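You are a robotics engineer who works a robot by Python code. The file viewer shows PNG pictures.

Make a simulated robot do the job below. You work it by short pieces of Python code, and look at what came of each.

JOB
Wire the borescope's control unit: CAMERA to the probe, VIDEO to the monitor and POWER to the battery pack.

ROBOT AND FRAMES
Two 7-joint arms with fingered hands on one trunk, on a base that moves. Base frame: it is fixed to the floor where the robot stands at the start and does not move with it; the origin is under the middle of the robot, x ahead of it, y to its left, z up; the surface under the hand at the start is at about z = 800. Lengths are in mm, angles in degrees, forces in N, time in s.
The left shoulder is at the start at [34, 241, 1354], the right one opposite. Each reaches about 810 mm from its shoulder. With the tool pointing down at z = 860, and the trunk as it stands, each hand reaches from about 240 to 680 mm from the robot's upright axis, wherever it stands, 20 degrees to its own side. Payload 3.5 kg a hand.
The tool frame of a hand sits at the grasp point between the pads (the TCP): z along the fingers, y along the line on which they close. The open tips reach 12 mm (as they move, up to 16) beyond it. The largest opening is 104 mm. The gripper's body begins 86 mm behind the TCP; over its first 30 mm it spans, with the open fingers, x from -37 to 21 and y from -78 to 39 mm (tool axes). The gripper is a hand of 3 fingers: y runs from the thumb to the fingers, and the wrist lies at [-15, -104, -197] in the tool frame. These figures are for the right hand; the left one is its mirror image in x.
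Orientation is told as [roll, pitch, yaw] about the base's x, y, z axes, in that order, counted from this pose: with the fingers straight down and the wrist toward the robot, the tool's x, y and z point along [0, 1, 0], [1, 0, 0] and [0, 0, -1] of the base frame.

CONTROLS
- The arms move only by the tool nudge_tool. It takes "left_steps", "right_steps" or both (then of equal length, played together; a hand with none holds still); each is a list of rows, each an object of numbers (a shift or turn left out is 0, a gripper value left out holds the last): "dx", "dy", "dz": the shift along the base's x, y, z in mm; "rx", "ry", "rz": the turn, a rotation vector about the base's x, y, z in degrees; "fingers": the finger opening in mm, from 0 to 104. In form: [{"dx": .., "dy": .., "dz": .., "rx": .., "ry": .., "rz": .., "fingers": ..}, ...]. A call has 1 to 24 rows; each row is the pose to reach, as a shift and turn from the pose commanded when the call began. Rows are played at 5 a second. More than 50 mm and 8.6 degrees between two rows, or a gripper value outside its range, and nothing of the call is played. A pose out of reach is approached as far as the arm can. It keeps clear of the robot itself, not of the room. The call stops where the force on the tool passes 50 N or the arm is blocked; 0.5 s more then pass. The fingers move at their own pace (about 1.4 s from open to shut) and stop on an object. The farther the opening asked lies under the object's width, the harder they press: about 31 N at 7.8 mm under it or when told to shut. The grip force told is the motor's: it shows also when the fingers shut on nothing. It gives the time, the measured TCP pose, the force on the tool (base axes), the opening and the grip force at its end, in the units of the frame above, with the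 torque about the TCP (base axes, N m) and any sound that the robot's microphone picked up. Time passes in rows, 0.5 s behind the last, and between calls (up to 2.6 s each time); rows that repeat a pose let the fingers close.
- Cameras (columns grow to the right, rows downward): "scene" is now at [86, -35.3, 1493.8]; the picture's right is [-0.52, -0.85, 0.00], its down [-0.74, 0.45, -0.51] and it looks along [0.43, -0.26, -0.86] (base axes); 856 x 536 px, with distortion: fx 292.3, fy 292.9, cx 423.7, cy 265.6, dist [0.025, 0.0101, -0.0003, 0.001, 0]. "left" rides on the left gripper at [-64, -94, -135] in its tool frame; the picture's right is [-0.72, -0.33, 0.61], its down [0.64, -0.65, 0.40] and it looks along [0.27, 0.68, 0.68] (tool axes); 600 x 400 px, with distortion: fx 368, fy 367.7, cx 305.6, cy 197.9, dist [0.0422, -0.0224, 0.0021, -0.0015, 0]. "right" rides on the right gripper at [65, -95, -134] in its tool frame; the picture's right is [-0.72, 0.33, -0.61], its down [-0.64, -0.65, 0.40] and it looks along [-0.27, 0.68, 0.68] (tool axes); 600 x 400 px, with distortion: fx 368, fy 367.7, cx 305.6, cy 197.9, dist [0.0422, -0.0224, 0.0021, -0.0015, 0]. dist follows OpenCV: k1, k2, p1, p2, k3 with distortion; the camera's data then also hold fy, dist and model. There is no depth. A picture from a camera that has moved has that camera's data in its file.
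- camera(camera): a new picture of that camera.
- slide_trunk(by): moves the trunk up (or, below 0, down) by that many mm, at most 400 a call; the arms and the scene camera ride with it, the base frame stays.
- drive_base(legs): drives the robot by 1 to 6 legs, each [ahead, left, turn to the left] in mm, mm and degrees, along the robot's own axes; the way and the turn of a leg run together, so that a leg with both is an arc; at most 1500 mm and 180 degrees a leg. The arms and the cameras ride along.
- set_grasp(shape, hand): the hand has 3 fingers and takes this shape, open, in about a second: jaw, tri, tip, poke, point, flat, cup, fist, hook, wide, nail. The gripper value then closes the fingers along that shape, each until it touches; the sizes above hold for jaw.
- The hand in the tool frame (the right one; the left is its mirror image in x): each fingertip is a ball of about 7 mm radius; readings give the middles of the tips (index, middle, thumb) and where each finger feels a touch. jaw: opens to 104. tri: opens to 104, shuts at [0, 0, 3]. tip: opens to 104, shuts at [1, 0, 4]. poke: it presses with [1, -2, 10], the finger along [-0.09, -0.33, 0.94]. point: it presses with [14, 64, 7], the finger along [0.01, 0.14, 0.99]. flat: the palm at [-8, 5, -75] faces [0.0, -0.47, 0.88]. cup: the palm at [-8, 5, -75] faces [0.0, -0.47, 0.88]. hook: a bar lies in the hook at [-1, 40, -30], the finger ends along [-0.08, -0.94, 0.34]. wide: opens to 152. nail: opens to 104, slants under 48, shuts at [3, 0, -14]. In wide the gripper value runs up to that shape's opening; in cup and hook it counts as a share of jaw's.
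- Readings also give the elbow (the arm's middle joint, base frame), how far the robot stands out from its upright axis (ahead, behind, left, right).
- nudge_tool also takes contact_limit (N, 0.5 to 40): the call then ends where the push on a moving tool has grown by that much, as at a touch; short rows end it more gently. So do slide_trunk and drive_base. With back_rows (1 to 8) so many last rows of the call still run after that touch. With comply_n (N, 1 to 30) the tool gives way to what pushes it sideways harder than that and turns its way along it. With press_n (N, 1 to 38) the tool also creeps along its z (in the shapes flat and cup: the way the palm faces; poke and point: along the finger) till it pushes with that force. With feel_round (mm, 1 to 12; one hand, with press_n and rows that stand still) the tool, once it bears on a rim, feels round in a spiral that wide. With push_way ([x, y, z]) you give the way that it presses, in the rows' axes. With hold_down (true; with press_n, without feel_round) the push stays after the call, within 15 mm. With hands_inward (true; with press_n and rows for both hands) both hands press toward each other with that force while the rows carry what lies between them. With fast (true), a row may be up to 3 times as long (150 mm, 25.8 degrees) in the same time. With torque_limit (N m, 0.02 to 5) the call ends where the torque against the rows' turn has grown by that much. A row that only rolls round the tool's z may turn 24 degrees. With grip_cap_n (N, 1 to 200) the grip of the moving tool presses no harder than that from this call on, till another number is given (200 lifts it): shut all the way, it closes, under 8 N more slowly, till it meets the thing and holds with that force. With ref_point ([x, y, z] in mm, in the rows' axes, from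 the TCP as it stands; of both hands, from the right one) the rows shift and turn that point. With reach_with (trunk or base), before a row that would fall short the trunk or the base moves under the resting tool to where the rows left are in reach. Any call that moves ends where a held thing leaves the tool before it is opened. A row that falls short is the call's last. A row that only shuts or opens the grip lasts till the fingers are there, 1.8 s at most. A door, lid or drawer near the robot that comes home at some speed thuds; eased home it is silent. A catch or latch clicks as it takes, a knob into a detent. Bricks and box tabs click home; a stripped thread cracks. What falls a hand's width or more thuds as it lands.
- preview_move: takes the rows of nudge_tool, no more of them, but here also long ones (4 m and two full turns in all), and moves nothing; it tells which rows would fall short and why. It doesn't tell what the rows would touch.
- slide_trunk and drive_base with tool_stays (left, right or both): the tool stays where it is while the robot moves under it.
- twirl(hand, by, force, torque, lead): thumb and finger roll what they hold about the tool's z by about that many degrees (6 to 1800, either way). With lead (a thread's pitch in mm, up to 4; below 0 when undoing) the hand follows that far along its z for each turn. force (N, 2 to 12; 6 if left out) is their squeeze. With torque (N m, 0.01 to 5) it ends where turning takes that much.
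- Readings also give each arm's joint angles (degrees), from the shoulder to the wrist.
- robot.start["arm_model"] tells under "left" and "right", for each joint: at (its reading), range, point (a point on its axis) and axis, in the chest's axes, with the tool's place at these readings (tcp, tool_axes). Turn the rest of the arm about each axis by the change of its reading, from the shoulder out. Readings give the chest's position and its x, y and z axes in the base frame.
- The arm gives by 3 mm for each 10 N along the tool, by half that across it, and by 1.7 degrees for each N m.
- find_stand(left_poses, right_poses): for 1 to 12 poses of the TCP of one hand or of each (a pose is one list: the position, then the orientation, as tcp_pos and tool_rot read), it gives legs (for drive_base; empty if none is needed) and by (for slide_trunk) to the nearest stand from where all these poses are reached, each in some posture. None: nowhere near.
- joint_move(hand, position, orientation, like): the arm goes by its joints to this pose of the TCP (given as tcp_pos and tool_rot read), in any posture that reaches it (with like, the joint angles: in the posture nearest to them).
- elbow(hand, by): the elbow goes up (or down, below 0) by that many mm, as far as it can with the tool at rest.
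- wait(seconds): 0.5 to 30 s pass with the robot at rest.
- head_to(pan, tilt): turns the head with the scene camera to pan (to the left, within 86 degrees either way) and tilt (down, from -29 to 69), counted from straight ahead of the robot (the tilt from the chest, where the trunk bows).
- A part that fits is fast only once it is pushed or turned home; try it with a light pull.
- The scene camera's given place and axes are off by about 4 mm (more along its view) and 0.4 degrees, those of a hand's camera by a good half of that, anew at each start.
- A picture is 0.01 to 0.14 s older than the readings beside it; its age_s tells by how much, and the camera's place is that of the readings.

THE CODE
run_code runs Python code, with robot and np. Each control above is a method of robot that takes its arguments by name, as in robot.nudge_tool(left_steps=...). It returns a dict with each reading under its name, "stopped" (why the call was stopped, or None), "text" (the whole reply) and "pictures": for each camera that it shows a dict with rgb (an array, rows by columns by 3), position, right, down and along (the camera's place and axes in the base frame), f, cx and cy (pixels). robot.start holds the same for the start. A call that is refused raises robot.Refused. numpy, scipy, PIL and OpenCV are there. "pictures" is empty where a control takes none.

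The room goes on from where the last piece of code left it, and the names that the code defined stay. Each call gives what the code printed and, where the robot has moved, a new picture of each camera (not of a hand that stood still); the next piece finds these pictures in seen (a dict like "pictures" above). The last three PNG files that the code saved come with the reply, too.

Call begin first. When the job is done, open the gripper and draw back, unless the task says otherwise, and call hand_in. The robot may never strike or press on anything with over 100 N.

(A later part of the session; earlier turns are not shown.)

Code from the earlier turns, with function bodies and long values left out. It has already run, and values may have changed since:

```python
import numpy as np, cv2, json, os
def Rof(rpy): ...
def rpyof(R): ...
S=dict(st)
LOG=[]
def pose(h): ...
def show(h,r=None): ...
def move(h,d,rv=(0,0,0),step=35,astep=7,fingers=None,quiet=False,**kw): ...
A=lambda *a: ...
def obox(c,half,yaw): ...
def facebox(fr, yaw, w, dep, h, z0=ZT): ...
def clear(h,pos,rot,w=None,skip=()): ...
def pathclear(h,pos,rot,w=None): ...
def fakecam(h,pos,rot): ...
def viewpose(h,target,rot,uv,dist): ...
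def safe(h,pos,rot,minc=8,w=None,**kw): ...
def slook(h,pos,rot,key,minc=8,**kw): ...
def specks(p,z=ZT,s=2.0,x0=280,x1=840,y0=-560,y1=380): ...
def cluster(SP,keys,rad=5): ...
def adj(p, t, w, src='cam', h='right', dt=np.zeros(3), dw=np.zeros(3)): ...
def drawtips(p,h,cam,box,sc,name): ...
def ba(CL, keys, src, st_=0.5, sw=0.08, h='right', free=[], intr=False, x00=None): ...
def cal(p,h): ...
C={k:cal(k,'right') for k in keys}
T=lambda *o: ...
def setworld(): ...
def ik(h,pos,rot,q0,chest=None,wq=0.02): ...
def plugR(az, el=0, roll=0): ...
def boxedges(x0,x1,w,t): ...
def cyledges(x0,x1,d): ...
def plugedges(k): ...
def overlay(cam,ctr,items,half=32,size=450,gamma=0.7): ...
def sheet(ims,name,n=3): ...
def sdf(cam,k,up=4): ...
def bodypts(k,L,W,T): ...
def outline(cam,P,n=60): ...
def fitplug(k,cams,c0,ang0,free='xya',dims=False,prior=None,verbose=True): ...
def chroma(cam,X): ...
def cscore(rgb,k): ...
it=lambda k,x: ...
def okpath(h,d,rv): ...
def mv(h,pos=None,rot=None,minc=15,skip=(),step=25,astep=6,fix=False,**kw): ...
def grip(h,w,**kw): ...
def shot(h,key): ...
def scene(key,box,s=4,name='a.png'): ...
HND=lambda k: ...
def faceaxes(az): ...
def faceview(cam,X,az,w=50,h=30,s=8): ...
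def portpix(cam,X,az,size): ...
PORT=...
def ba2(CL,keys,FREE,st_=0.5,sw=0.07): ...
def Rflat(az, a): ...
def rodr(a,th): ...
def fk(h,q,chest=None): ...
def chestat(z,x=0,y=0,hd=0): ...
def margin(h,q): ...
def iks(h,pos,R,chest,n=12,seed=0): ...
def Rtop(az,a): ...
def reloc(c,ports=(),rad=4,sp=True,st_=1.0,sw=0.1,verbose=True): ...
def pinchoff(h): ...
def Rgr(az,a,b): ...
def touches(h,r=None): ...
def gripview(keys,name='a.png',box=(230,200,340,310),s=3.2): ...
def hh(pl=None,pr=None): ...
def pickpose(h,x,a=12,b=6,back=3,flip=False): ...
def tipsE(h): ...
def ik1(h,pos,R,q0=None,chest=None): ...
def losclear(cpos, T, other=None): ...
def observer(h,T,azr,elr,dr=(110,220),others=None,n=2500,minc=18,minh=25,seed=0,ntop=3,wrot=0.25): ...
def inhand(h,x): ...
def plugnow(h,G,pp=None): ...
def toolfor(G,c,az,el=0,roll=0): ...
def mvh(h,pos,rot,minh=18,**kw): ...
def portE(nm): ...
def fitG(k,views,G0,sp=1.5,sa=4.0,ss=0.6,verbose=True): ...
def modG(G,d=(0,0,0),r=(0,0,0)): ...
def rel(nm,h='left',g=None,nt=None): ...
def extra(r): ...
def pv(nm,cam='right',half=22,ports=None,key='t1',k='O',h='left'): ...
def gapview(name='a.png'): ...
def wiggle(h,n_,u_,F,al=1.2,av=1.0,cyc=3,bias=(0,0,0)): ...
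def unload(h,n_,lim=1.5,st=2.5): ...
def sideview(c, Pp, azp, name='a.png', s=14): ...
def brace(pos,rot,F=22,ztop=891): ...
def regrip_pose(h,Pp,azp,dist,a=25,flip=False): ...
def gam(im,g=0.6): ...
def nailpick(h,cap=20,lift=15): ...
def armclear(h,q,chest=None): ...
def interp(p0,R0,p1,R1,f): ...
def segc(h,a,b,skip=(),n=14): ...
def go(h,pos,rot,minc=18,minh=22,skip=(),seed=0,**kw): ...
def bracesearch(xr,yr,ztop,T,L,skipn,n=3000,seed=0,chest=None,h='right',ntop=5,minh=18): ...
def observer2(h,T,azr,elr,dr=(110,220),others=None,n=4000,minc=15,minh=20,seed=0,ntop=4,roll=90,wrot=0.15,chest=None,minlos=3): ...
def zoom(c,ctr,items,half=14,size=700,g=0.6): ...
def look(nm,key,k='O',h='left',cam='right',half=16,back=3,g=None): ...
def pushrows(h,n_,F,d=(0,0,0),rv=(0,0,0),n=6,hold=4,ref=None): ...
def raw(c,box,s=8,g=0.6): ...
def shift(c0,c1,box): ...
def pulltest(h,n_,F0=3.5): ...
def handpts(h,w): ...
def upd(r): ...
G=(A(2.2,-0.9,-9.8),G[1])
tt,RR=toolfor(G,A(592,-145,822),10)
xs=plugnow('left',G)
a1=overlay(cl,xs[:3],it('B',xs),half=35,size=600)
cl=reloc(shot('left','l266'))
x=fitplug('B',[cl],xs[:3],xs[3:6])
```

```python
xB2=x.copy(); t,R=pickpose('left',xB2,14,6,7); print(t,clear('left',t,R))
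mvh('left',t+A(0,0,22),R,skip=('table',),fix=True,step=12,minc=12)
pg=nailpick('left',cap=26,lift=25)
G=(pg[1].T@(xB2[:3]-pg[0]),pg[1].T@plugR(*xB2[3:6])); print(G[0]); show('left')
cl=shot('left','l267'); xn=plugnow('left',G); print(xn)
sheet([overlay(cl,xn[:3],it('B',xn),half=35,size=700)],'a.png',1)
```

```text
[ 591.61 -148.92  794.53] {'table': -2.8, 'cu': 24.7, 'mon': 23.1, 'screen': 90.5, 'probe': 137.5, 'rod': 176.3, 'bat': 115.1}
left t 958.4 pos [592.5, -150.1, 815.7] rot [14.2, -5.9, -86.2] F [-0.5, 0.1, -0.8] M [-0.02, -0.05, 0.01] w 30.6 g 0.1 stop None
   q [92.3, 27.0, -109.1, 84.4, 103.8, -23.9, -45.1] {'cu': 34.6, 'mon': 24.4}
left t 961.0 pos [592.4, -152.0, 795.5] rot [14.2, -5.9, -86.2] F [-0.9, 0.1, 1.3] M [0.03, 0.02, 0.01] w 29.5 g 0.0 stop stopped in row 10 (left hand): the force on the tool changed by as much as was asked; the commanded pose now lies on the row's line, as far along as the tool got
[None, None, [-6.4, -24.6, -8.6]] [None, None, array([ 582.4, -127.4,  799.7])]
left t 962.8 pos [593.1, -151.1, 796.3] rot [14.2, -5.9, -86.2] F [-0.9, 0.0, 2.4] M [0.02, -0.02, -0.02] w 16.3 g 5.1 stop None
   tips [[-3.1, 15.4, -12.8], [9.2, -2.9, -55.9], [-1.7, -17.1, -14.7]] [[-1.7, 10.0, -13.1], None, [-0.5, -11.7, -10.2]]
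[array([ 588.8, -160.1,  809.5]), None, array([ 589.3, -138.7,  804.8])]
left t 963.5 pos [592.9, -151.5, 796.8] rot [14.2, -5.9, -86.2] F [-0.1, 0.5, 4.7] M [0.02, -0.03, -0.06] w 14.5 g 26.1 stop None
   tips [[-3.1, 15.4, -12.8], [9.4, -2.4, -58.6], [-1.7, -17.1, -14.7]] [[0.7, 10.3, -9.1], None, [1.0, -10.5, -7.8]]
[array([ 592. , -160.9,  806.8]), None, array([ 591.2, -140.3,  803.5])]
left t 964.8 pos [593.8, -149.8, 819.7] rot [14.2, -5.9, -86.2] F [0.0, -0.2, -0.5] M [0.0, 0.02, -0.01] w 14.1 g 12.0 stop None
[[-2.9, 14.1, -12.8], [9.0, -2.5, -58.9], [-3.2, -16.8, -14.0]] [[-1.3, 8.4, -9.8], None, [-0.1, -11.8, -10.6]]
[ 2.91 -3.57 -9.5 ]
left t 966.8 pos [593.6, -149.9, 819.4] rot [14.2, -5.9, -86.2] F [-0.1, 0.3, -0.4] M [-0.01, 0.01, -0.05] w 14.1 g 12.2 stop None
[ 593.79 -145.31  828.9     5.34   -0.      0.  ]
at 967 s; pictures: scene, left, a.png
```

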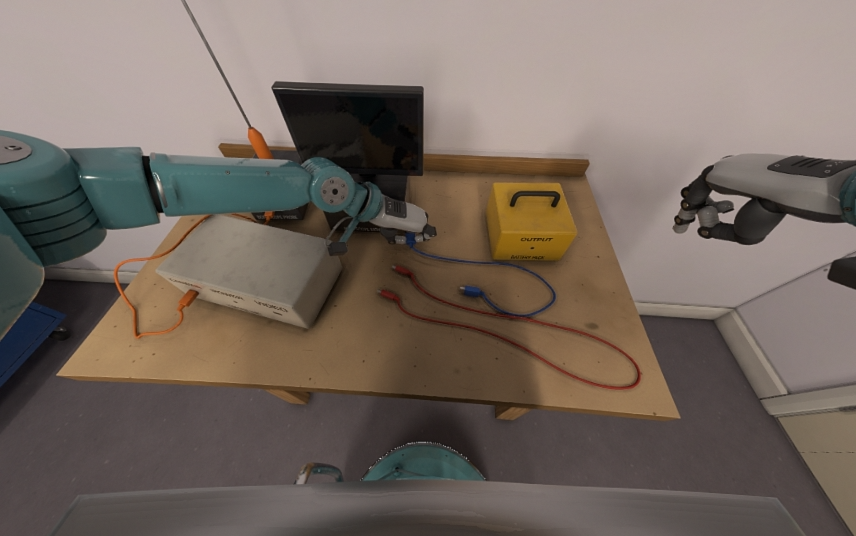

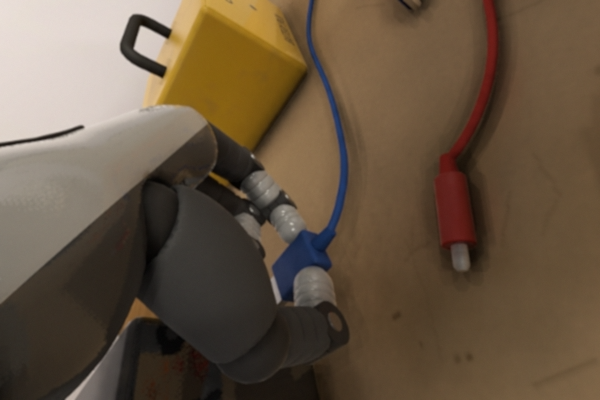

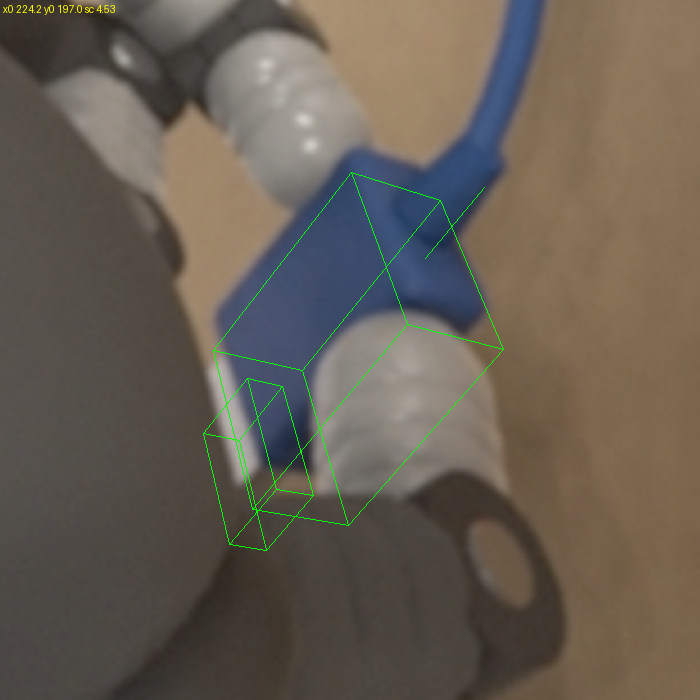

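```python
G=(A(2.3,-0.7,-9.6),G[1]); NT=22.6
Pi,azi,_=PORT['INPUT']; ni,ui,_=faceaxes(azi)
L=[toolfor(G,Pi-(NT+g)*ni+A(0,dy,0),azi) for g,dy in((4,0),(-9,0),(10,-40))]+[pose('left')]
for tt,RR in L: print(tt,rpyof(RR),{k:v for k,v in clear('left',tt,RR).items() if v<50})
ob=observer2('right',Pi-4*ni,(62,82),(-28,-8),dr=(140,300),n=5000,others=L[:2],ntop=6,minc=18,minh=22)
```

```text
[603.56 -53.82 835.75] [ 14.2   -5.9  -93.04] {'table': 39.2, 'cu': 29.4, 'mon': 15.9}
[616.56 -54.16 835.75] [ 14.2   -5.9  -93.04] {'table': 39.2, 'cu': 29.4, 'mon': 2.9}
[597.56 -93.66 835.75] [ 14.2   -5.9  -93.04] {'table': 39.2, 'cu': 29.4, 'mon': 20.9}
[ 593.6 -149.9  819.4] [ 14.2  -5.9 -86.2] {'table': 22.9, 'cu': 36.3, 'mon': 29.4}
183 candidates
tcp [ 651. -100.  969.] rpy [-72. -15. 117.] az/el/d 70 -21 217 uv [ 70. 106.] cl 32.6 hh 22.8 q [  48.    9.  -37.   86.   80.  -38. -112.]
tcp [ 656. -132.  936.] rpy [-70. -12. 105.] az/el/d 66 -14 231 uv [175.  88.] cl 25.4 hh 32.0 q [ 41.   9. -35.  93.  57. -35. -97.]
tcp [ 655. -125.  940.] rpy [-70.  -9. 109.] az/el/d 68 -16 231 uv [172.  96.] cl 28.6 hh 28.2 q [ 46.  13. -41.  91.  63. -34. -98.]
tcp [ 658. -121.  972.] rpy [-72. -16. 114.] az/el/d 71 -20 231 uv [78. 80.] cl 24.8 hh 42.1 q [  48.   12.  -37.   88.   79.  -36. -109.]
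tcp [ 646. -124.  958.] rpy [-81.   6. 102.] az/el/d 63 -20 236 uv [205.  53.] cl 38.1 hh 22.9 q [ 39.   6. -38. 100.  31. -40. -95.]
tcp [ 652. -120.  936.] rpy [-57. -11. 107.] az/el/d 67 -22 239 uv [167. 136.] cl 30.3 hh 24.3 q [ 59.  18. -54.  89.  66. -35. -77.]
at 967 s; pictures: none, as the robot has not moved
```

```python
tt,RR=toolfor(G,A(590,-140,850),azi); mvh('left',tt,RR,step=12,minc=12)
tt,RR=toolfor(G,Pi-(NT+14)*ni,azi); mvh('left',tt,RR,step=12,minc=12)
pe,Re=ob[2]
go('right',A(480,-330,1010),Rof([-20,-15,60]))
go('right',A(560,-200,1010),Re)
go('right',pe+A(0,-5,3),Re,step=12,minh=20)
cr=look('INPUT','r270',k='B',half=26,back=10); print(portpix(cr,*PORT['INPUT']))
```

```text
left t 968.3 pos [588.6, -142.8, 841.4] rot [14.1, -5.9, -92.8] F [-0.4, -0.2, -1.4] M [0.02, 0.0, 0.01] w 14.1 g 11.5 stop None
   q [90.5, 29.7, -101.1, 84.3, 110.0, -33.8, -57.6] {'table': 22.9, 'cu': 35.6, 'mon': 29.4}
left t 970.4 pos [594.7, -53.1, 834.8] rot [13.9, -5.9, -93.1] F [0.2, -0.1, 0.5] M [-0.02, -0.03, -0.02] w 14.2 g 11.7 stop None
   q [87.3, 41.1, -97.1, 84.4, 117.8, -39.7, -73.0] {'table': 39.2, 'cu': 20.7, 'mon': 25.9}
right t 972.4 pos [479.9, -328.3, 1010.6] rot [-20.3, -15.0, 59.8] F [-0.4, 0.5, 0.0] M [0.03, -0.01, 0.01] w 0.0 g 0.1 stop None
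   q [51.5, 55.3, -31.8, 143.0, 57.7, -70.9, 6.4] {}
right t 975.2 pos [561.0, -201.3, 1010.0] rot [-69.7, -8.8, 109.0] F [0.5, -0.7, 0.4] M [-0.02, 0.01, -0.03] w 0.0 g 0.2 stop None
   q [57.1, 44.1, -56.7, 124.6, 47.4, -28.3, -52.6] {}
right t 977.9 pos [654.3, -131.1, 942.8] rot [-69.9, -8.9, 108.9] F [-1.3, 1.1, 0.2] M [-0.02, 0.0, 0.0] w 0.0 g 0.1 stop None
   q [67.4, 26.8, -72.9, 92.0, 56.8, -12.2, -65.9] {'mon': 38.5, 'screen': 28.4, 'bat': 26.1}
   tip in/left/up [-12.69   0.39  -0.71] daz,el,roll [-0.25  0.1  -0.  ] F in/left/up [ 0.11 -0.4  -0.1 ]
[[-1.3, 10.4, -10.1], None, [1.1, -11.3, -8.4]]
(array([164.11, 102.62]), array([630.17, -50.8 , 845.5 ]), 7.853916168212891)
at 978 s; pictures: scene, right, left, a.png
```

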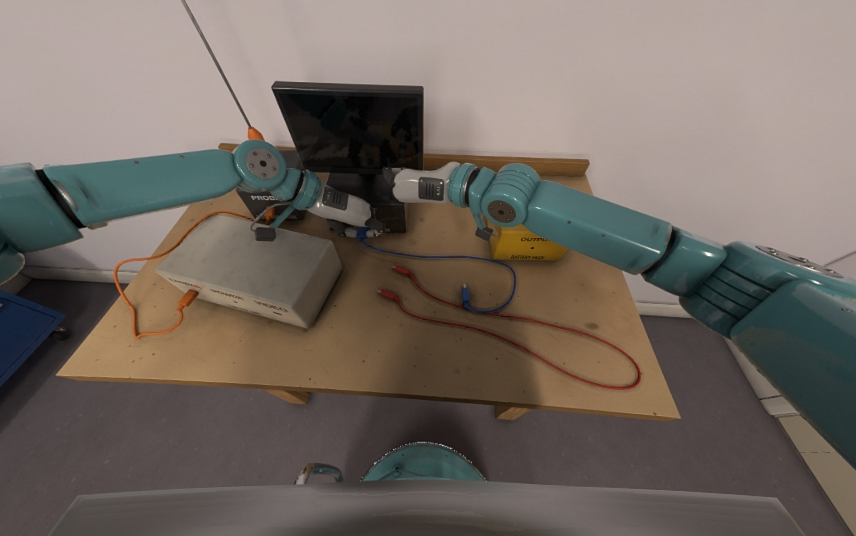

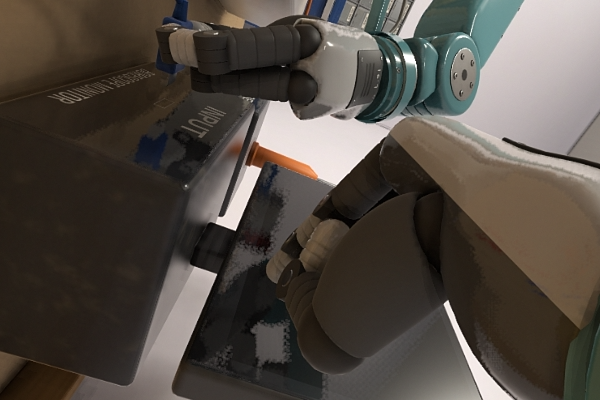

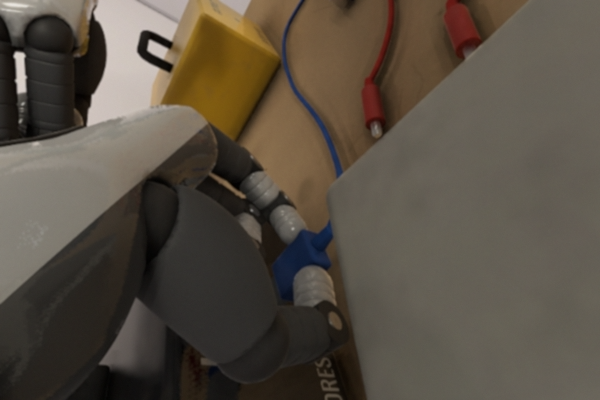

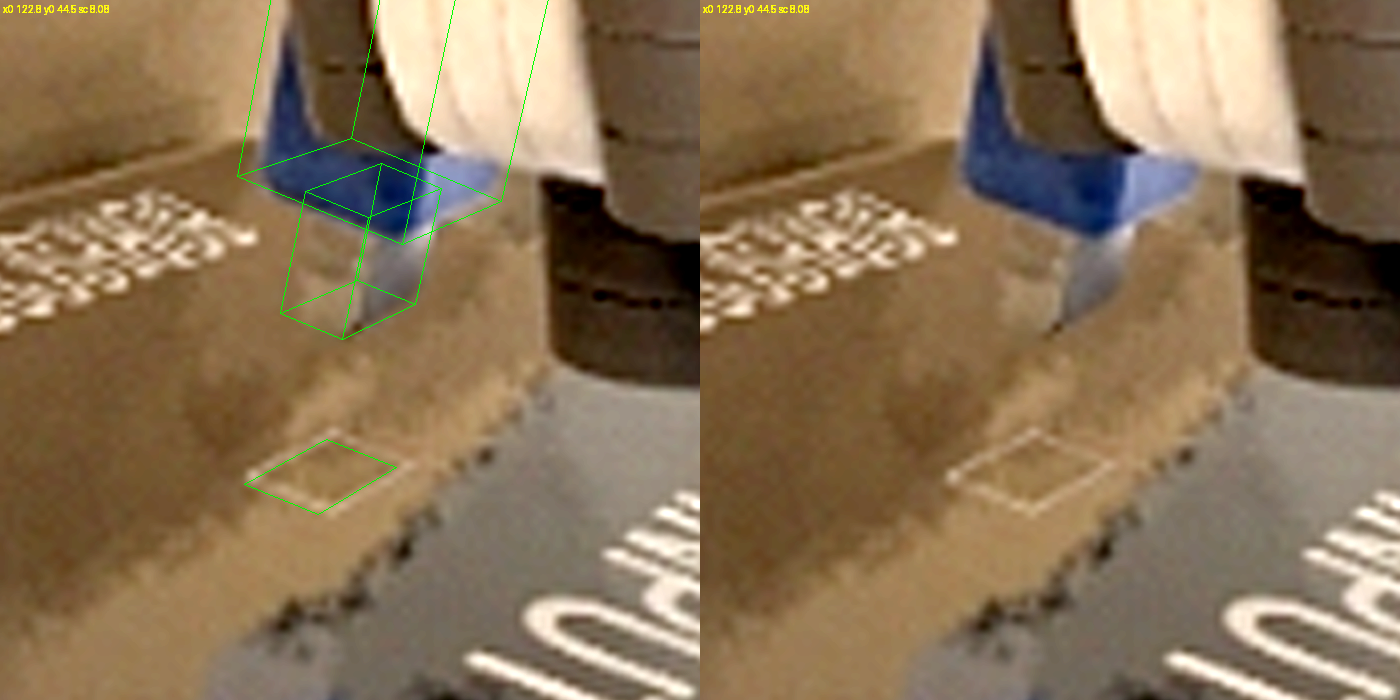

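```python
tt,RR=toolfor(G,Pi-(NT+2.5)*ni,azi); mvh('left',tt,RR,step=2,skip=('mon',),contact_limit=3)
cr=shot('right','r271'); x=plugnow('left',G); z1=zoom(cr,Pi-4*ni,it('B',x)+portE('INPUT'),half=18)[0]; rel('INPUT')
r=move('left',8*ni,step=0.7,contact_limit=4); extra(r)
cr=shot('right','r272'); x=plugnow('left',G); z2=zoom(cr,Pi-4*ni,portE('INPUT'),half=18)[1]; rel('INPUT'); print(S['left_touch'])
sheet([z1,z2],'a.png',2)
```

```text
left t 979.9 pos [603.1, -54.5, 835.7] rot [14.3, -5.9, -93.3] F [-0.3, 0.1, 0.5] M [-0.04, 0.03, -0.01] w 14.1 g 12.0 stop None
   q [86.9, 39.6, -95.9, 81.3, 118.5, -41.2, -74.8] {'table': 38.5, 'cu': 21.5}
   tip in/left/up [-4.65 -1.   -0.11] daz,el,roll [-0.25  0.1  -0.  ] F in/left/up [-0.41  0.49 -0.9 ]
left t 982.4 pos [608.3, -54.2, 834.7] rot [14.3, -5.9, -93.3] F [-0.8, 0.9, 0.5] M [0.0, 0.0, 0.0] w 14.0 g 16.9 stop stopped in row 7 (left hand): the force on the tool changed by as much as was asked; the commanded pose now lies on the row's line, as far along as the tool got
   | stops so far: 1 | stopped in row 7 (left hand): the force on the tool changed by as much as was asked; the commanded pose now lies on the row's line, as far along as the tool got
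   tip in/left/up [ 0.35 -0.97  0.39] daz,el,roll [-0.25  0.1  -0.  ] F in/left/up [-0.68 -0.72 -0.8 ]
[[-2.0, 10.6, -12.3], None, [-0.9, -11.0, -11.0]]
at 983 s; pictures: scene, left, a.png
```

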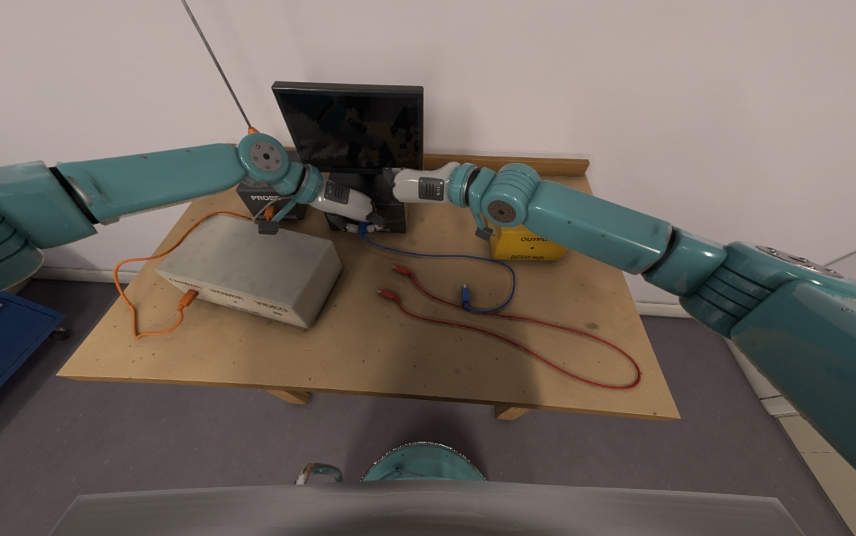

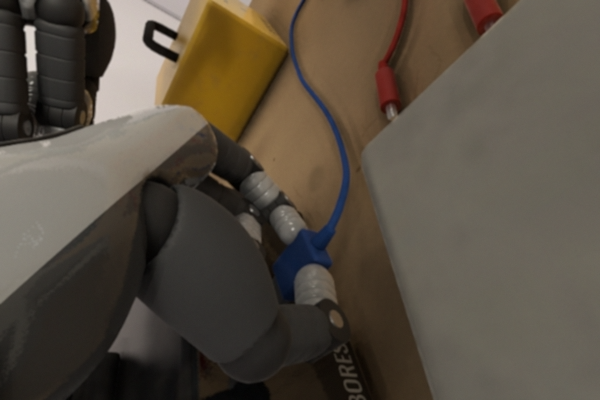

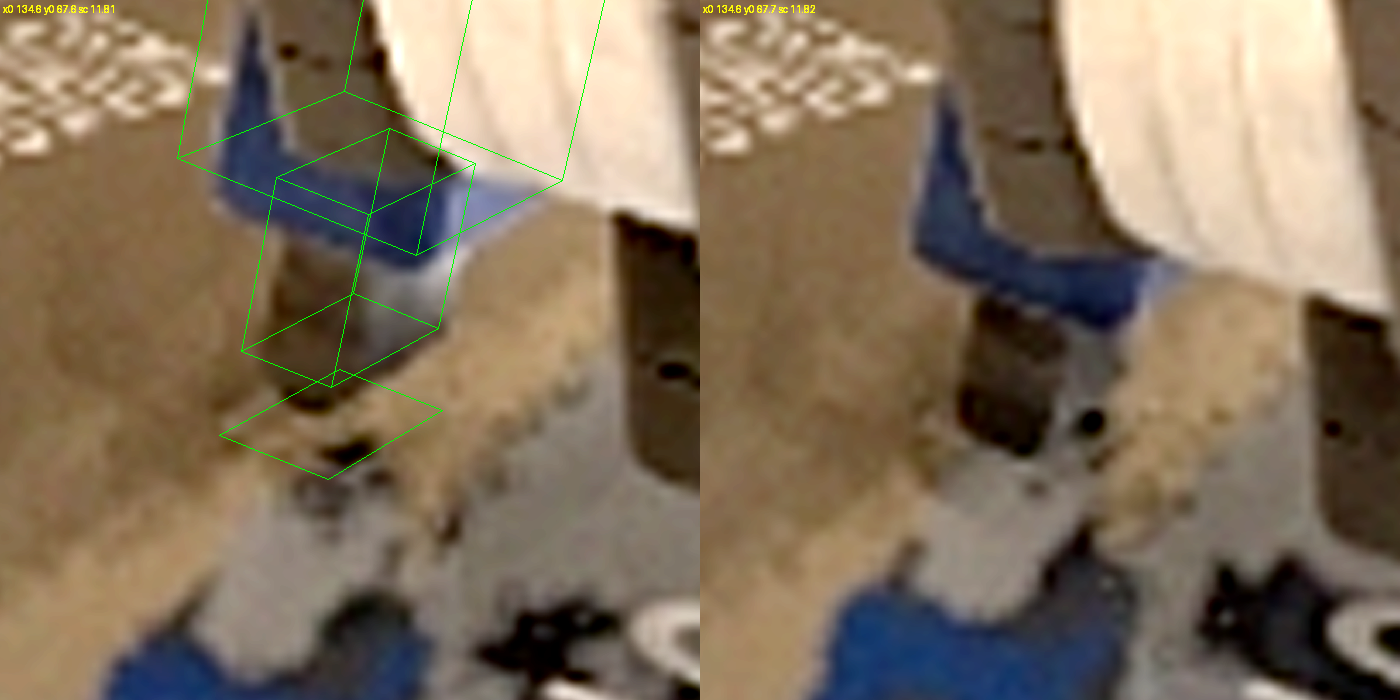

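```python
r=wiggle('left',ni,ui,7,al=1.1,av=1.0,cyc=3)
cr=shot('right','r273'); rel('INPUT'); print(S['left_touch'])
sheet(zoom(cr,Pi-6*ni,portE('INPUT'),half=24),'a.png',2)
```

```text
left t 987.4 pos [609.4, -53.9, 836.2] rot [14.0, -5.6, -93.1] F [-6.5, -0.4, 0.1] M [0.01, -0.04, 0.01] w 13.2 g 26.0 stop None
   | stops so far: 1
   tip in/left/up [1.87 0.09 0.38] daz,el,roll [-0.08 -0.19  0.31] F in/left/up [-6.51  0.23 -2.2 ]
[[-0.2, 9.9, -10.1], None, [-1.1, -11.0, -9.2]]
at 988 s; pictures: scene, a.png
```

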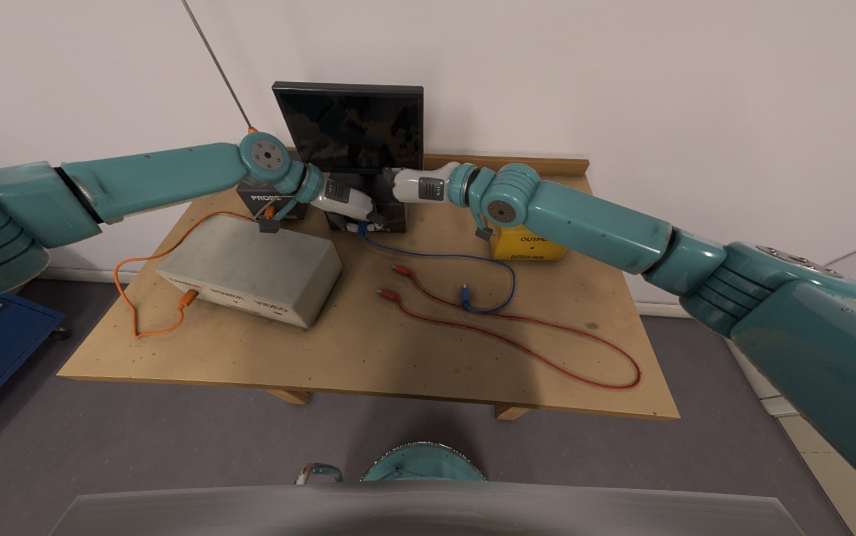

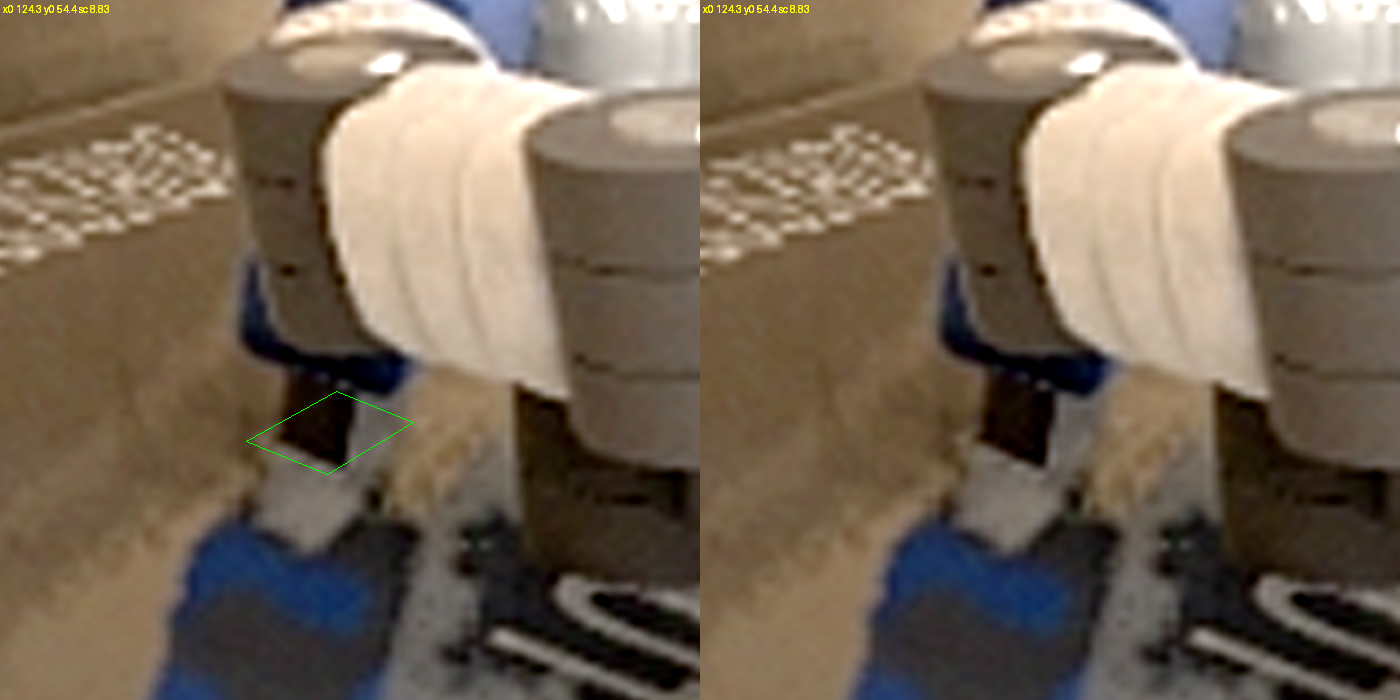

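```python
ims=[]; box=(125,55,205,135)
for i,F in enumerate((12,14,14)):
    r=wiggle('left',ni,ui,F,al=1.2,av=1.1,cyc=3,bias=(0,0,-0.4 if i==0 else 0))
    cr=shot('right','r27%d'%(i+4)); rel('INPUT'); sh=shift(C['r272'],cr,(150,150,260,300))-shift(C['r272'],cr,(300,20,420,110))*0; print(S['left_touch'],'mon',sh)
    ims.append(raw(cr,box,7,0.5))
    if S['left_touch'][1] is not None or np.abs(sh).max()>4: break
sheet(ims,'a.png',3)
```

```text
left t 992.5 pos [610.4, -53.1, 833.5] rot [13.9, -5.6, -93.0] F [-10.9, 0.7, 0.5] M [0.05, -0.16, 0.07] w 13.1 g 26.4 stop None
   | stops so far: 1
   tip in/left/up [ 2.87  0.85 -2.46] daz,el,roll [ 0.01 -0.29  0.31] F in/left/up [-12.52   0.77   0.5 ]
[[-1.5, 10.7, -10.8], None, [0.4, -10.7, -9.1]] mon [-0.93  0.65]
left t 997.5 pos [618.4, -53.5, 835.2] rot [14.0, -5.7, -93.0] F [-13.9, 3.6, 2.0] M [-0.01, -0.16, 0.1] w 12.9 g 26.4 stop None
   | heard: snap | stops so far: 1
   tip in/left/up [11.06  0.58 -0.62] daz,el,roll [ 0.02 -0.19  0.21] F in/left/up [-12.48   2.77   2.1 ]
[[-2.1, 10.1, -11.7], None, [-0.2, -11.0, -11.7]] mon [-1.2   0.89]
left t 1002.4 pos [619.3, -53.8, 835.6] rot [14.0, -5.7, -93.1] F [-15.2, 4.0, 2.5] M [-0.04, -0.16, 0.0] w 13.1 g 26.2 stop None
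   | stops so far: 1
   tip in/left/up [11.77  0.36 -0.22] daz,el,roll [-0.08 -0.19  0.21] F in/left/up [-16.49   3.27   3.  ]
[[-1.7, 10.4, -12.5], None, [-0.4, -11.3, -12.1]] mon [-1.52  1.08]
at 1003 s; pictures: scene, left, a.png
```

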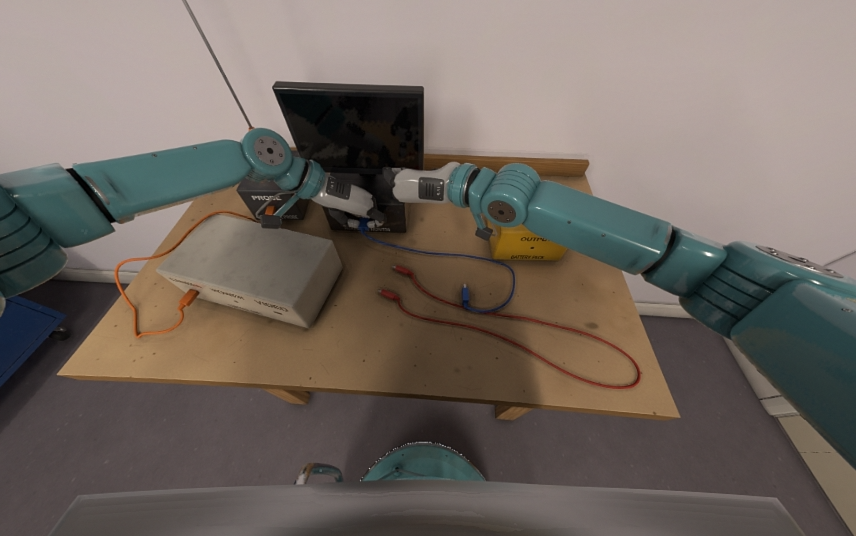

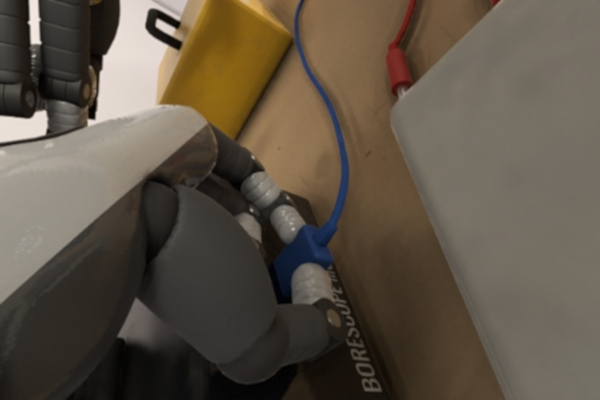

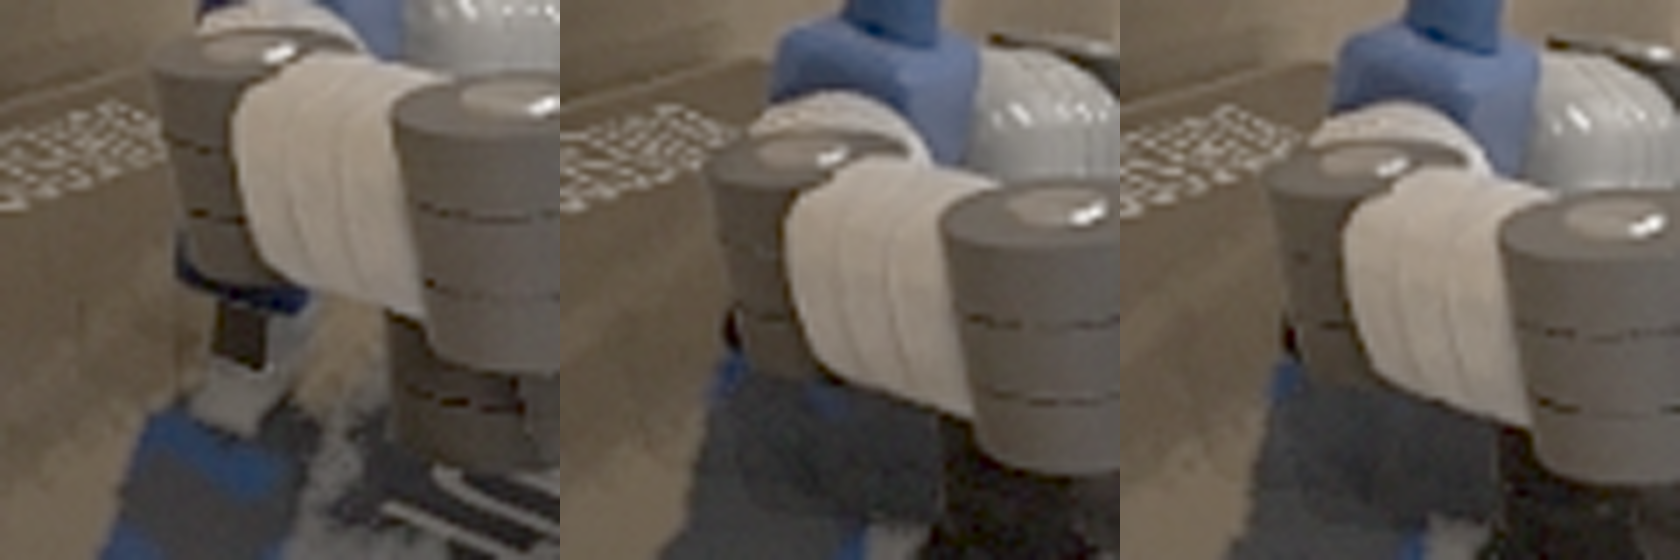

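```python
for r_ in LOG:
    ls=[l for l in r_['text'].split('\n') if 'heard' in l]
    if ls: print(r_.get('t'),ls)
print(len(LOG))
unload('left',ni); pulltest('left',ni); r=pushrows('left',ni,6); unload('left',ni)
grip('left',30); move('left',A(-8,0,0),step=3,contact_limit=4); move('left',A(-4,0,25),step=4,contact_limit=4); move('left',A(-25,10,35),step=8,contact_limit=4)
cr=shot('right','r278'); sheet([raw(cr,(125,50,205,140),10,0.5)],'a.png',1)
```

```text
534.7 ['heard: snap']
997.5 ['heard: snap']
689
left t 1005.4 pos [618.6, -53.3, 835.5] rot [14.1, -5.6, -92.8] F [-1.4, -1.0, -0.1] M [0.01, -0.03, 0.06] w 13.2 g 26.0 stop None
pull -0.8; pull 2.0; pull 1.9; pull 3.8; 
left t 1011.8 pos [617.6, -54.0, 835.5] rot [14.0, -5.6, -93.1] F [-4.1, 1.3, 0.8] M [-0.02, -0.07, -0.06] w 13.2 g 26.4 stop None
   | stops so far: 1
left t 1012.8 pos [617.6, -54.0, 835.4] rot [14.1, -5.6, -93.1] F [-1.2, 0.7, 2.3] M [0.03, -0.02, -0.04] w 13.2 g 26.0 stop None
left t 1014.4 pos [618.4, -53.9, 834.7] rot [14.1, -5.7, -93.0] F [-1.1, 1.0, -0.6] M [-0.01, -0.04, -0.05] w 30.3 g 0.2 stop None
   tips [[-1.6, 22.7, -13.1], [9.2, -3.2, -44.9], [-2.3, -22.6, -14.8]] [None, [20.7, 33.6, -28.0], None]
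left t 1015.4 pos [611.0, -54.8, 834.5] rot [14.3, -5.5, -93.0] F [-0.6, 0.7, 0.2] M [0.04, -0.03, 0.02] w 30.3 g 0.0 stop None
left t 1017.2 pos [605.1, -55.5, 861.0] rot [14.3, -5.5, -92.9] F [-0.6, -0.3, 0.0] M [0.0, 0.02, -0.02] w 30.3 g 0.0 stop None
left t 1019.4 pos [581.4, -44.5, 895.0] rot [14.3, -5.5, -93.0] F [-0.6, 0.0, -0.3] M [-0.07, -0.01, -0.02] w 30.3 g 0.1 stop None
at 1020 s; pictures: scene, left, a.png
```

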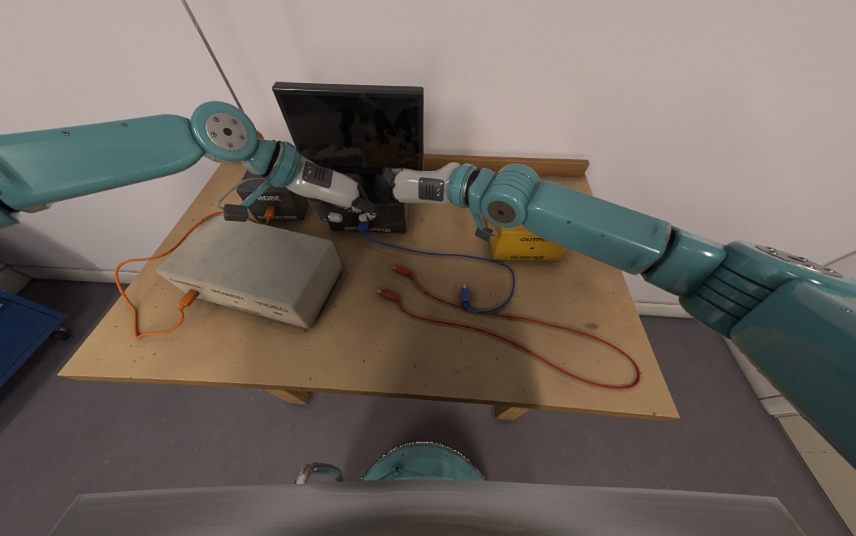

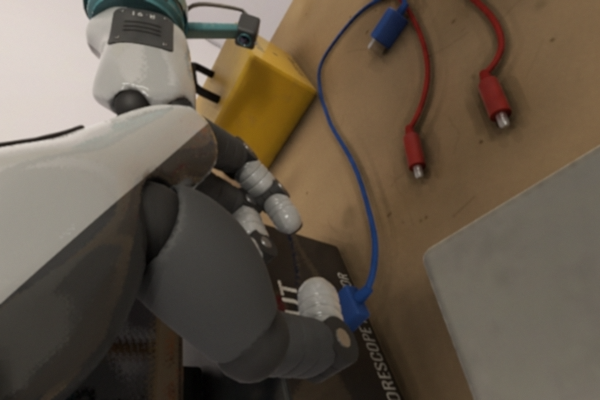

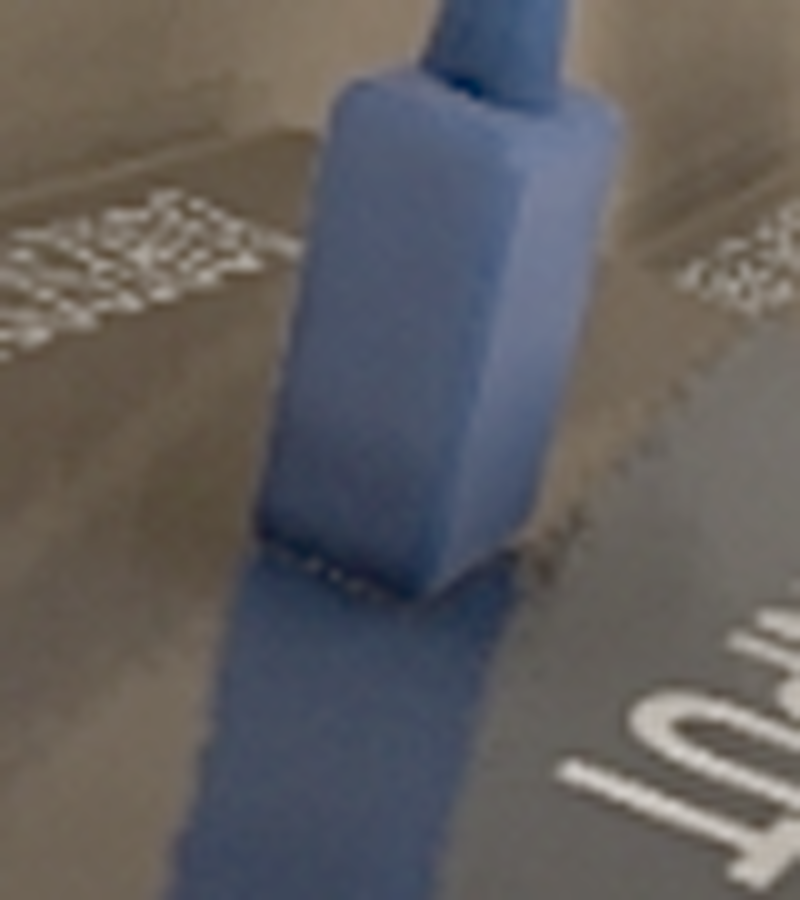

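```python
Pc,azc,_=PORT['CAMERA']; nc,uc,_=faceaxes(azc)
for r_ in LOG:
    if 'left_tcp_pos' in r_ and 505<r_.get('t',0)<562:
        p=np.array(r_['left_tcp_pos']); F=np.array(r_['left_wrist_force']); print(r_['t'],round((p-Pc)@nc,1),round(F@nc,1),r_['left_gripper_force'],'mid' if r_.get('left_touch') and r_['left_touch'][1] else '', 'SNAP' if 'heard' in r_['text'] else '')
print([k for k in LOG[-1].keys()])
```

```text
506.3 -19.4 -2.7 20.0  
508.8 -20.2 -2.6 20.4  
510.4 -20.2 -2.9 19.8  
512.1 -20.1 -2.8 20.1  
514.7 -18.8 -0.2 19.7  
516.9 -19.0 2.6 20.6  
517.4 -19.0 2.0 19.9  
518.2 -19.3 1.5 29.7  
521.3 -14.5 -17.5 29.8  
521.8 -14.5 -17.2 29.7  
522.3 -14.5 -16.9 30.2  
523.5 -14.6 -9.3 30.2  
524.0 -14.6 -9.8 30.4  
525.0 -15.3 -4.8 29.8  
525.5 -15.4 -3.6 29.8  
526.5 -15.7 1.2 29.6  
527.0 -15.8 1.3 29.6  
527.5 -15.8 2.5 30.4  
528.0 -15.8 2.0 29.6  
532.8 -11.9 -14.3 30.1 mid 
533.3 -11.9 -15.1 29.9 mid 
533.8 -11.8 -13.9 30.2 mid 
534.7 -11.8 -8.1 30.2 mid SNAP
535.2 -11.9 -8.6 30.0 mid 
536.4 -12.8 -0.1 30.2 mid 
536.9 -12.8 -0.8 30.1 mid 
539.5 -13.6 -1.7 0.0 mid 
542.0 -19.3 -0.1 0.1  
542.5 -19.4 -1.0 0.1  
543.7 -18.8 0.2 0.1  
545.1 -85.5 -0.0 0.1  
546.6 -85.2 0.2 0.2  
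547.1 -85.2 0.1 0.0  
547.6 -85.2 -0.7 0.0  
548.9 -85.3 -0.3 0.0  
549.4 -85.3 -0.1 0.1  
550.8 -85.1 0.0 0.0  
553.3 -85.5 0.1 0.1  
555.2 -86.0 0.4 0.1  
556.1 -86.1 0.2 0.1  
559.0 -85.8 0.5 0.1  
560.5 -33.7 -0.3 0.0  
['stopped', 'text', 't', 'left_tcp_pos', 'left_tool_rot', 'left_wrist_force', 'left_mean force', 'left_moment', 'left_width', 'left_gripper_force', 'left_shape', 'left_fingertips', 'left_joint angles', 'left_elbow', 'right_tcp_pos', 'right_tool_rot', 'right_wrist_force', 'right_mean force', 'right_moment', 'right_width', 'right_gripper_force', 'right_shape', 'right_fingertips', 'right_joint angles', 'right_elbow', 'trunk travel left (down, up)', 'robot x, y, heading', 'stands out', 'chest position', 'chest axes', 'head pan, tilt', 'stops so far']
at 1020 s; pictures: none, as the robot has not moved
```

```python
go('right',A(570,-190,1010),Re,step=15)
go('right',A(500,-250,1010),Rof([-10,-10,55]))
go('left',A(470,30,1000),Rof([10,-3,-75]))
r=upd(robot.drive_base(legs=[[-35,300,0.3]])); print(r['stopped'],r['robot x, y, heading'])
r=upd(robot.slide_trunk(by=85,tool_stays='both')); print(r['stopped'],r['chest position']); show('left'); show('right')
```

```text
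right t 1022.1 pos [569.0, -190.2, 1010.6] rot [-70.0, -8.7, 108.9] F [0.7, 0.0, 0.5] M [0.0, 0.0, 0.0] w 0.0 g 0.0 stop None
   q [58.2, 41.6, -58.1, 121.9, 46.2, -28.0, -52.6] {'mon': 39.4, 'screen': 27.8, 'bat': 24.5}
right t 1025.2 pos [499.1, -250.8, 1007.8] rot [-9.9, -10.4, 54.7] F [0.3, 0.5, 0.4] M [-0.01, -0.02, -0.01] w 0.0 g 0.2 stop None
   q [60.1, 30.5, -38.2, 130.8, 52.3, -89.6, 12.9] {}
left t 1027.1 pos [470.1, 29.6, 1000.6] rot [10.1, -3.0, -75.2] F [0.1, -0.3, 0.3] M [0.01, 0.05, -0.01] w 30.2 g 0.1 stop None
   q [109.0, 72.8, -93.2, 126.8, 103.0, -52.3, -26.6] {'cu': 26.7}
None [2.8, 124.4, 0.4]
None [38.3, 128.8, 1245.8]
left t 1031.5 pos [432.0, 338.2, 1000.0] rot [10.2, -3.1, -74.9] F [0.0, -0.6, -0.2] M [-0.02, 0.02, 0.0] w 30.2 g 0.1 stop None
right t 1031.5 pos [464.7, 58.2, 1008.4] rot [-10.0, -10.3, 55.1] F [-0.1, 0.0, -0.2] M [0.01, 0.0, -0.03] w 0.0 g 0.1 stop None
at 1032 s; pictures: scene, right, left
```

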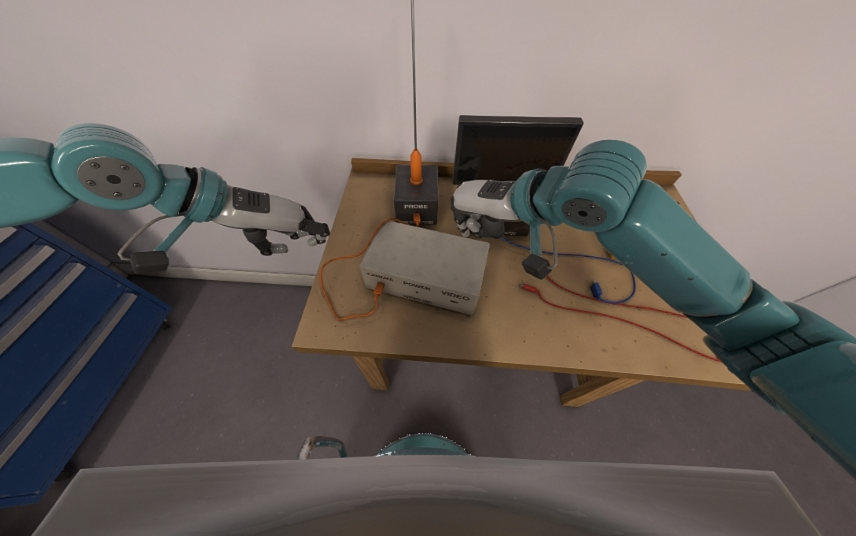

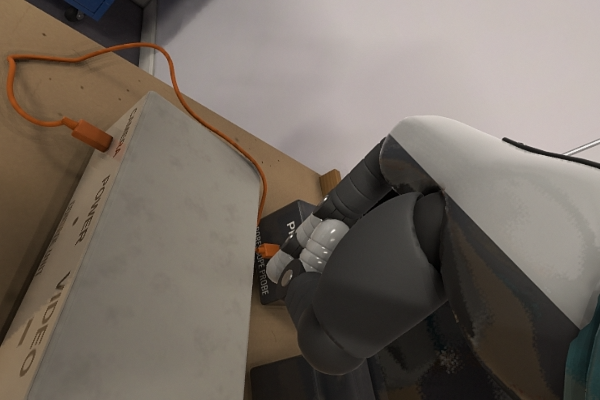

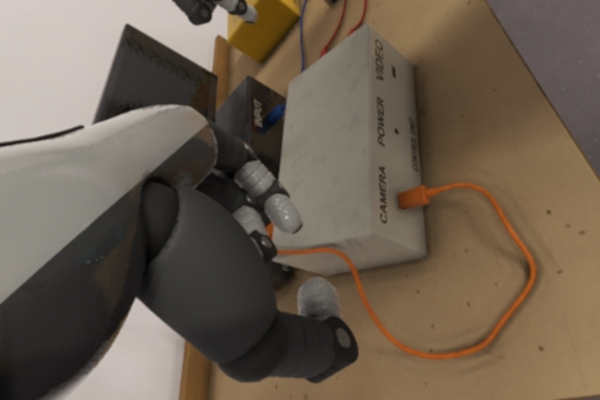

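```python
cl=shot('left','l280'); cr=shot('right','r280')
for c in (cl,cr): print([portpix(c,*PORT[k])[1] for k in ('POWER','VIDEO')])
P=PORT['CAMERA'][0]; az=PORT['CAMERA'][1]; n,u,_=faceaxes(az)
xo=fitplug('O',[reloc(cl),reloc(cr)],P-14*n,[az,0,0],free='xyzae')
brace(A(514,157,900),Rof([0,-5,65]),F=25)
Rg=Rgr(az,14,6); tg=xo[:3]-20.5*plugR(*xo[3:6])[:,0]-Rg@A(-2.5,-1.2,-13); print(tg,clear('left',tg,Rg,24))
grip('left',22)
mvh('left',tg+A(0,0,60)-5*n,Rg,step=20)
cr=shot('right','r281'); sideview(cr,P,az,'a.png')
```

```text
[array([436.26, 145.44, 846.5 ]), array([414.73,  68.07, 846.38])]
[array([435.86, 143.99, 847.75]), array([414.56,  67.46, 847.  ])]
reloc n 9 shift [ 0.47 -0.37 -0.71] turn [ 0.02 -0.   -0.01] rms px 0.11
reloc n 1 shift [-0.02 -0.06 -0.07] turn [-0.01  0.    0.  ] rms px 0.01
O c [444.89 226.12 844.08] az,el,roll [-15.82  -2.48   0.  ] dims [28. 16.  9.] med|r| 0.64
right t 1035.0 pos [514.4, 156.5, 920.7] rot [0.0, -5.0, 64.9] F [0.7, -0.3, 0.8] M [0.01, 0.0, -0.01] w 0.0 g 0.0 stop None
   q [52.4, 13.7, -52.0, 86.0, 54.4, -65.1, -14.5] {}
right t 1037.5 pos [514.0, 156.5, 900.5] rot [0.0, -5.1, 64.9] F [0.0, -0.4, 0.9] M [0.02, 0.01, 0.0] w 0.0 g 0.0 stop stopped in row 10 (right hand): the force on the tool changed by as much as was asked; the commanded pose now lies on the row's line, as far along as the tool got
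[array([510.9, 162. , 889.7]), None, None]
right t 1039.3 pos [515.8, 159.0, 898.5] rot [-0.1, -6.0, 64.9] F [-1.3, -0.4, 25.1] M [0.07, 0.11, 0.01] w 0.0 g 0.0 stop None
[429.83 227.77 833.15] {'table': 36.1, 'cu': 16.5, 'mon': 257.3, 'screen': 299.2, 'probe': 221.5, 'rod': 270.8, 'bat': 522.3}
left t 1041.1 pos [433.4, 336.5, 1001.5] rot [10.3, -3.1, -74.9] F [-0.3, -0.6, 0.1] M [-0.03, 0.02, 0.02] w 23.1 g 0.1 stop None
   tips [[-1.5, 17.2, -14.4], [9.8, -4.1, -47.6], [-1.2, -18.9, -15.1]] None
left t 1043.2 pos [425.5, 230.6, 890.5] rot [13.8, -5.8, -106.9] F [0.1, -0.1, -0.2] M [-0.01, -0.02, 0.02] w 23.1 g 0.0 stop None
   q [77.6, 46.3, -98.5, 101.5, 110.5, -38.3, -75.3] {'cu': 30.8}
at 1044 s; pictures: scene, right, left, a.png
```

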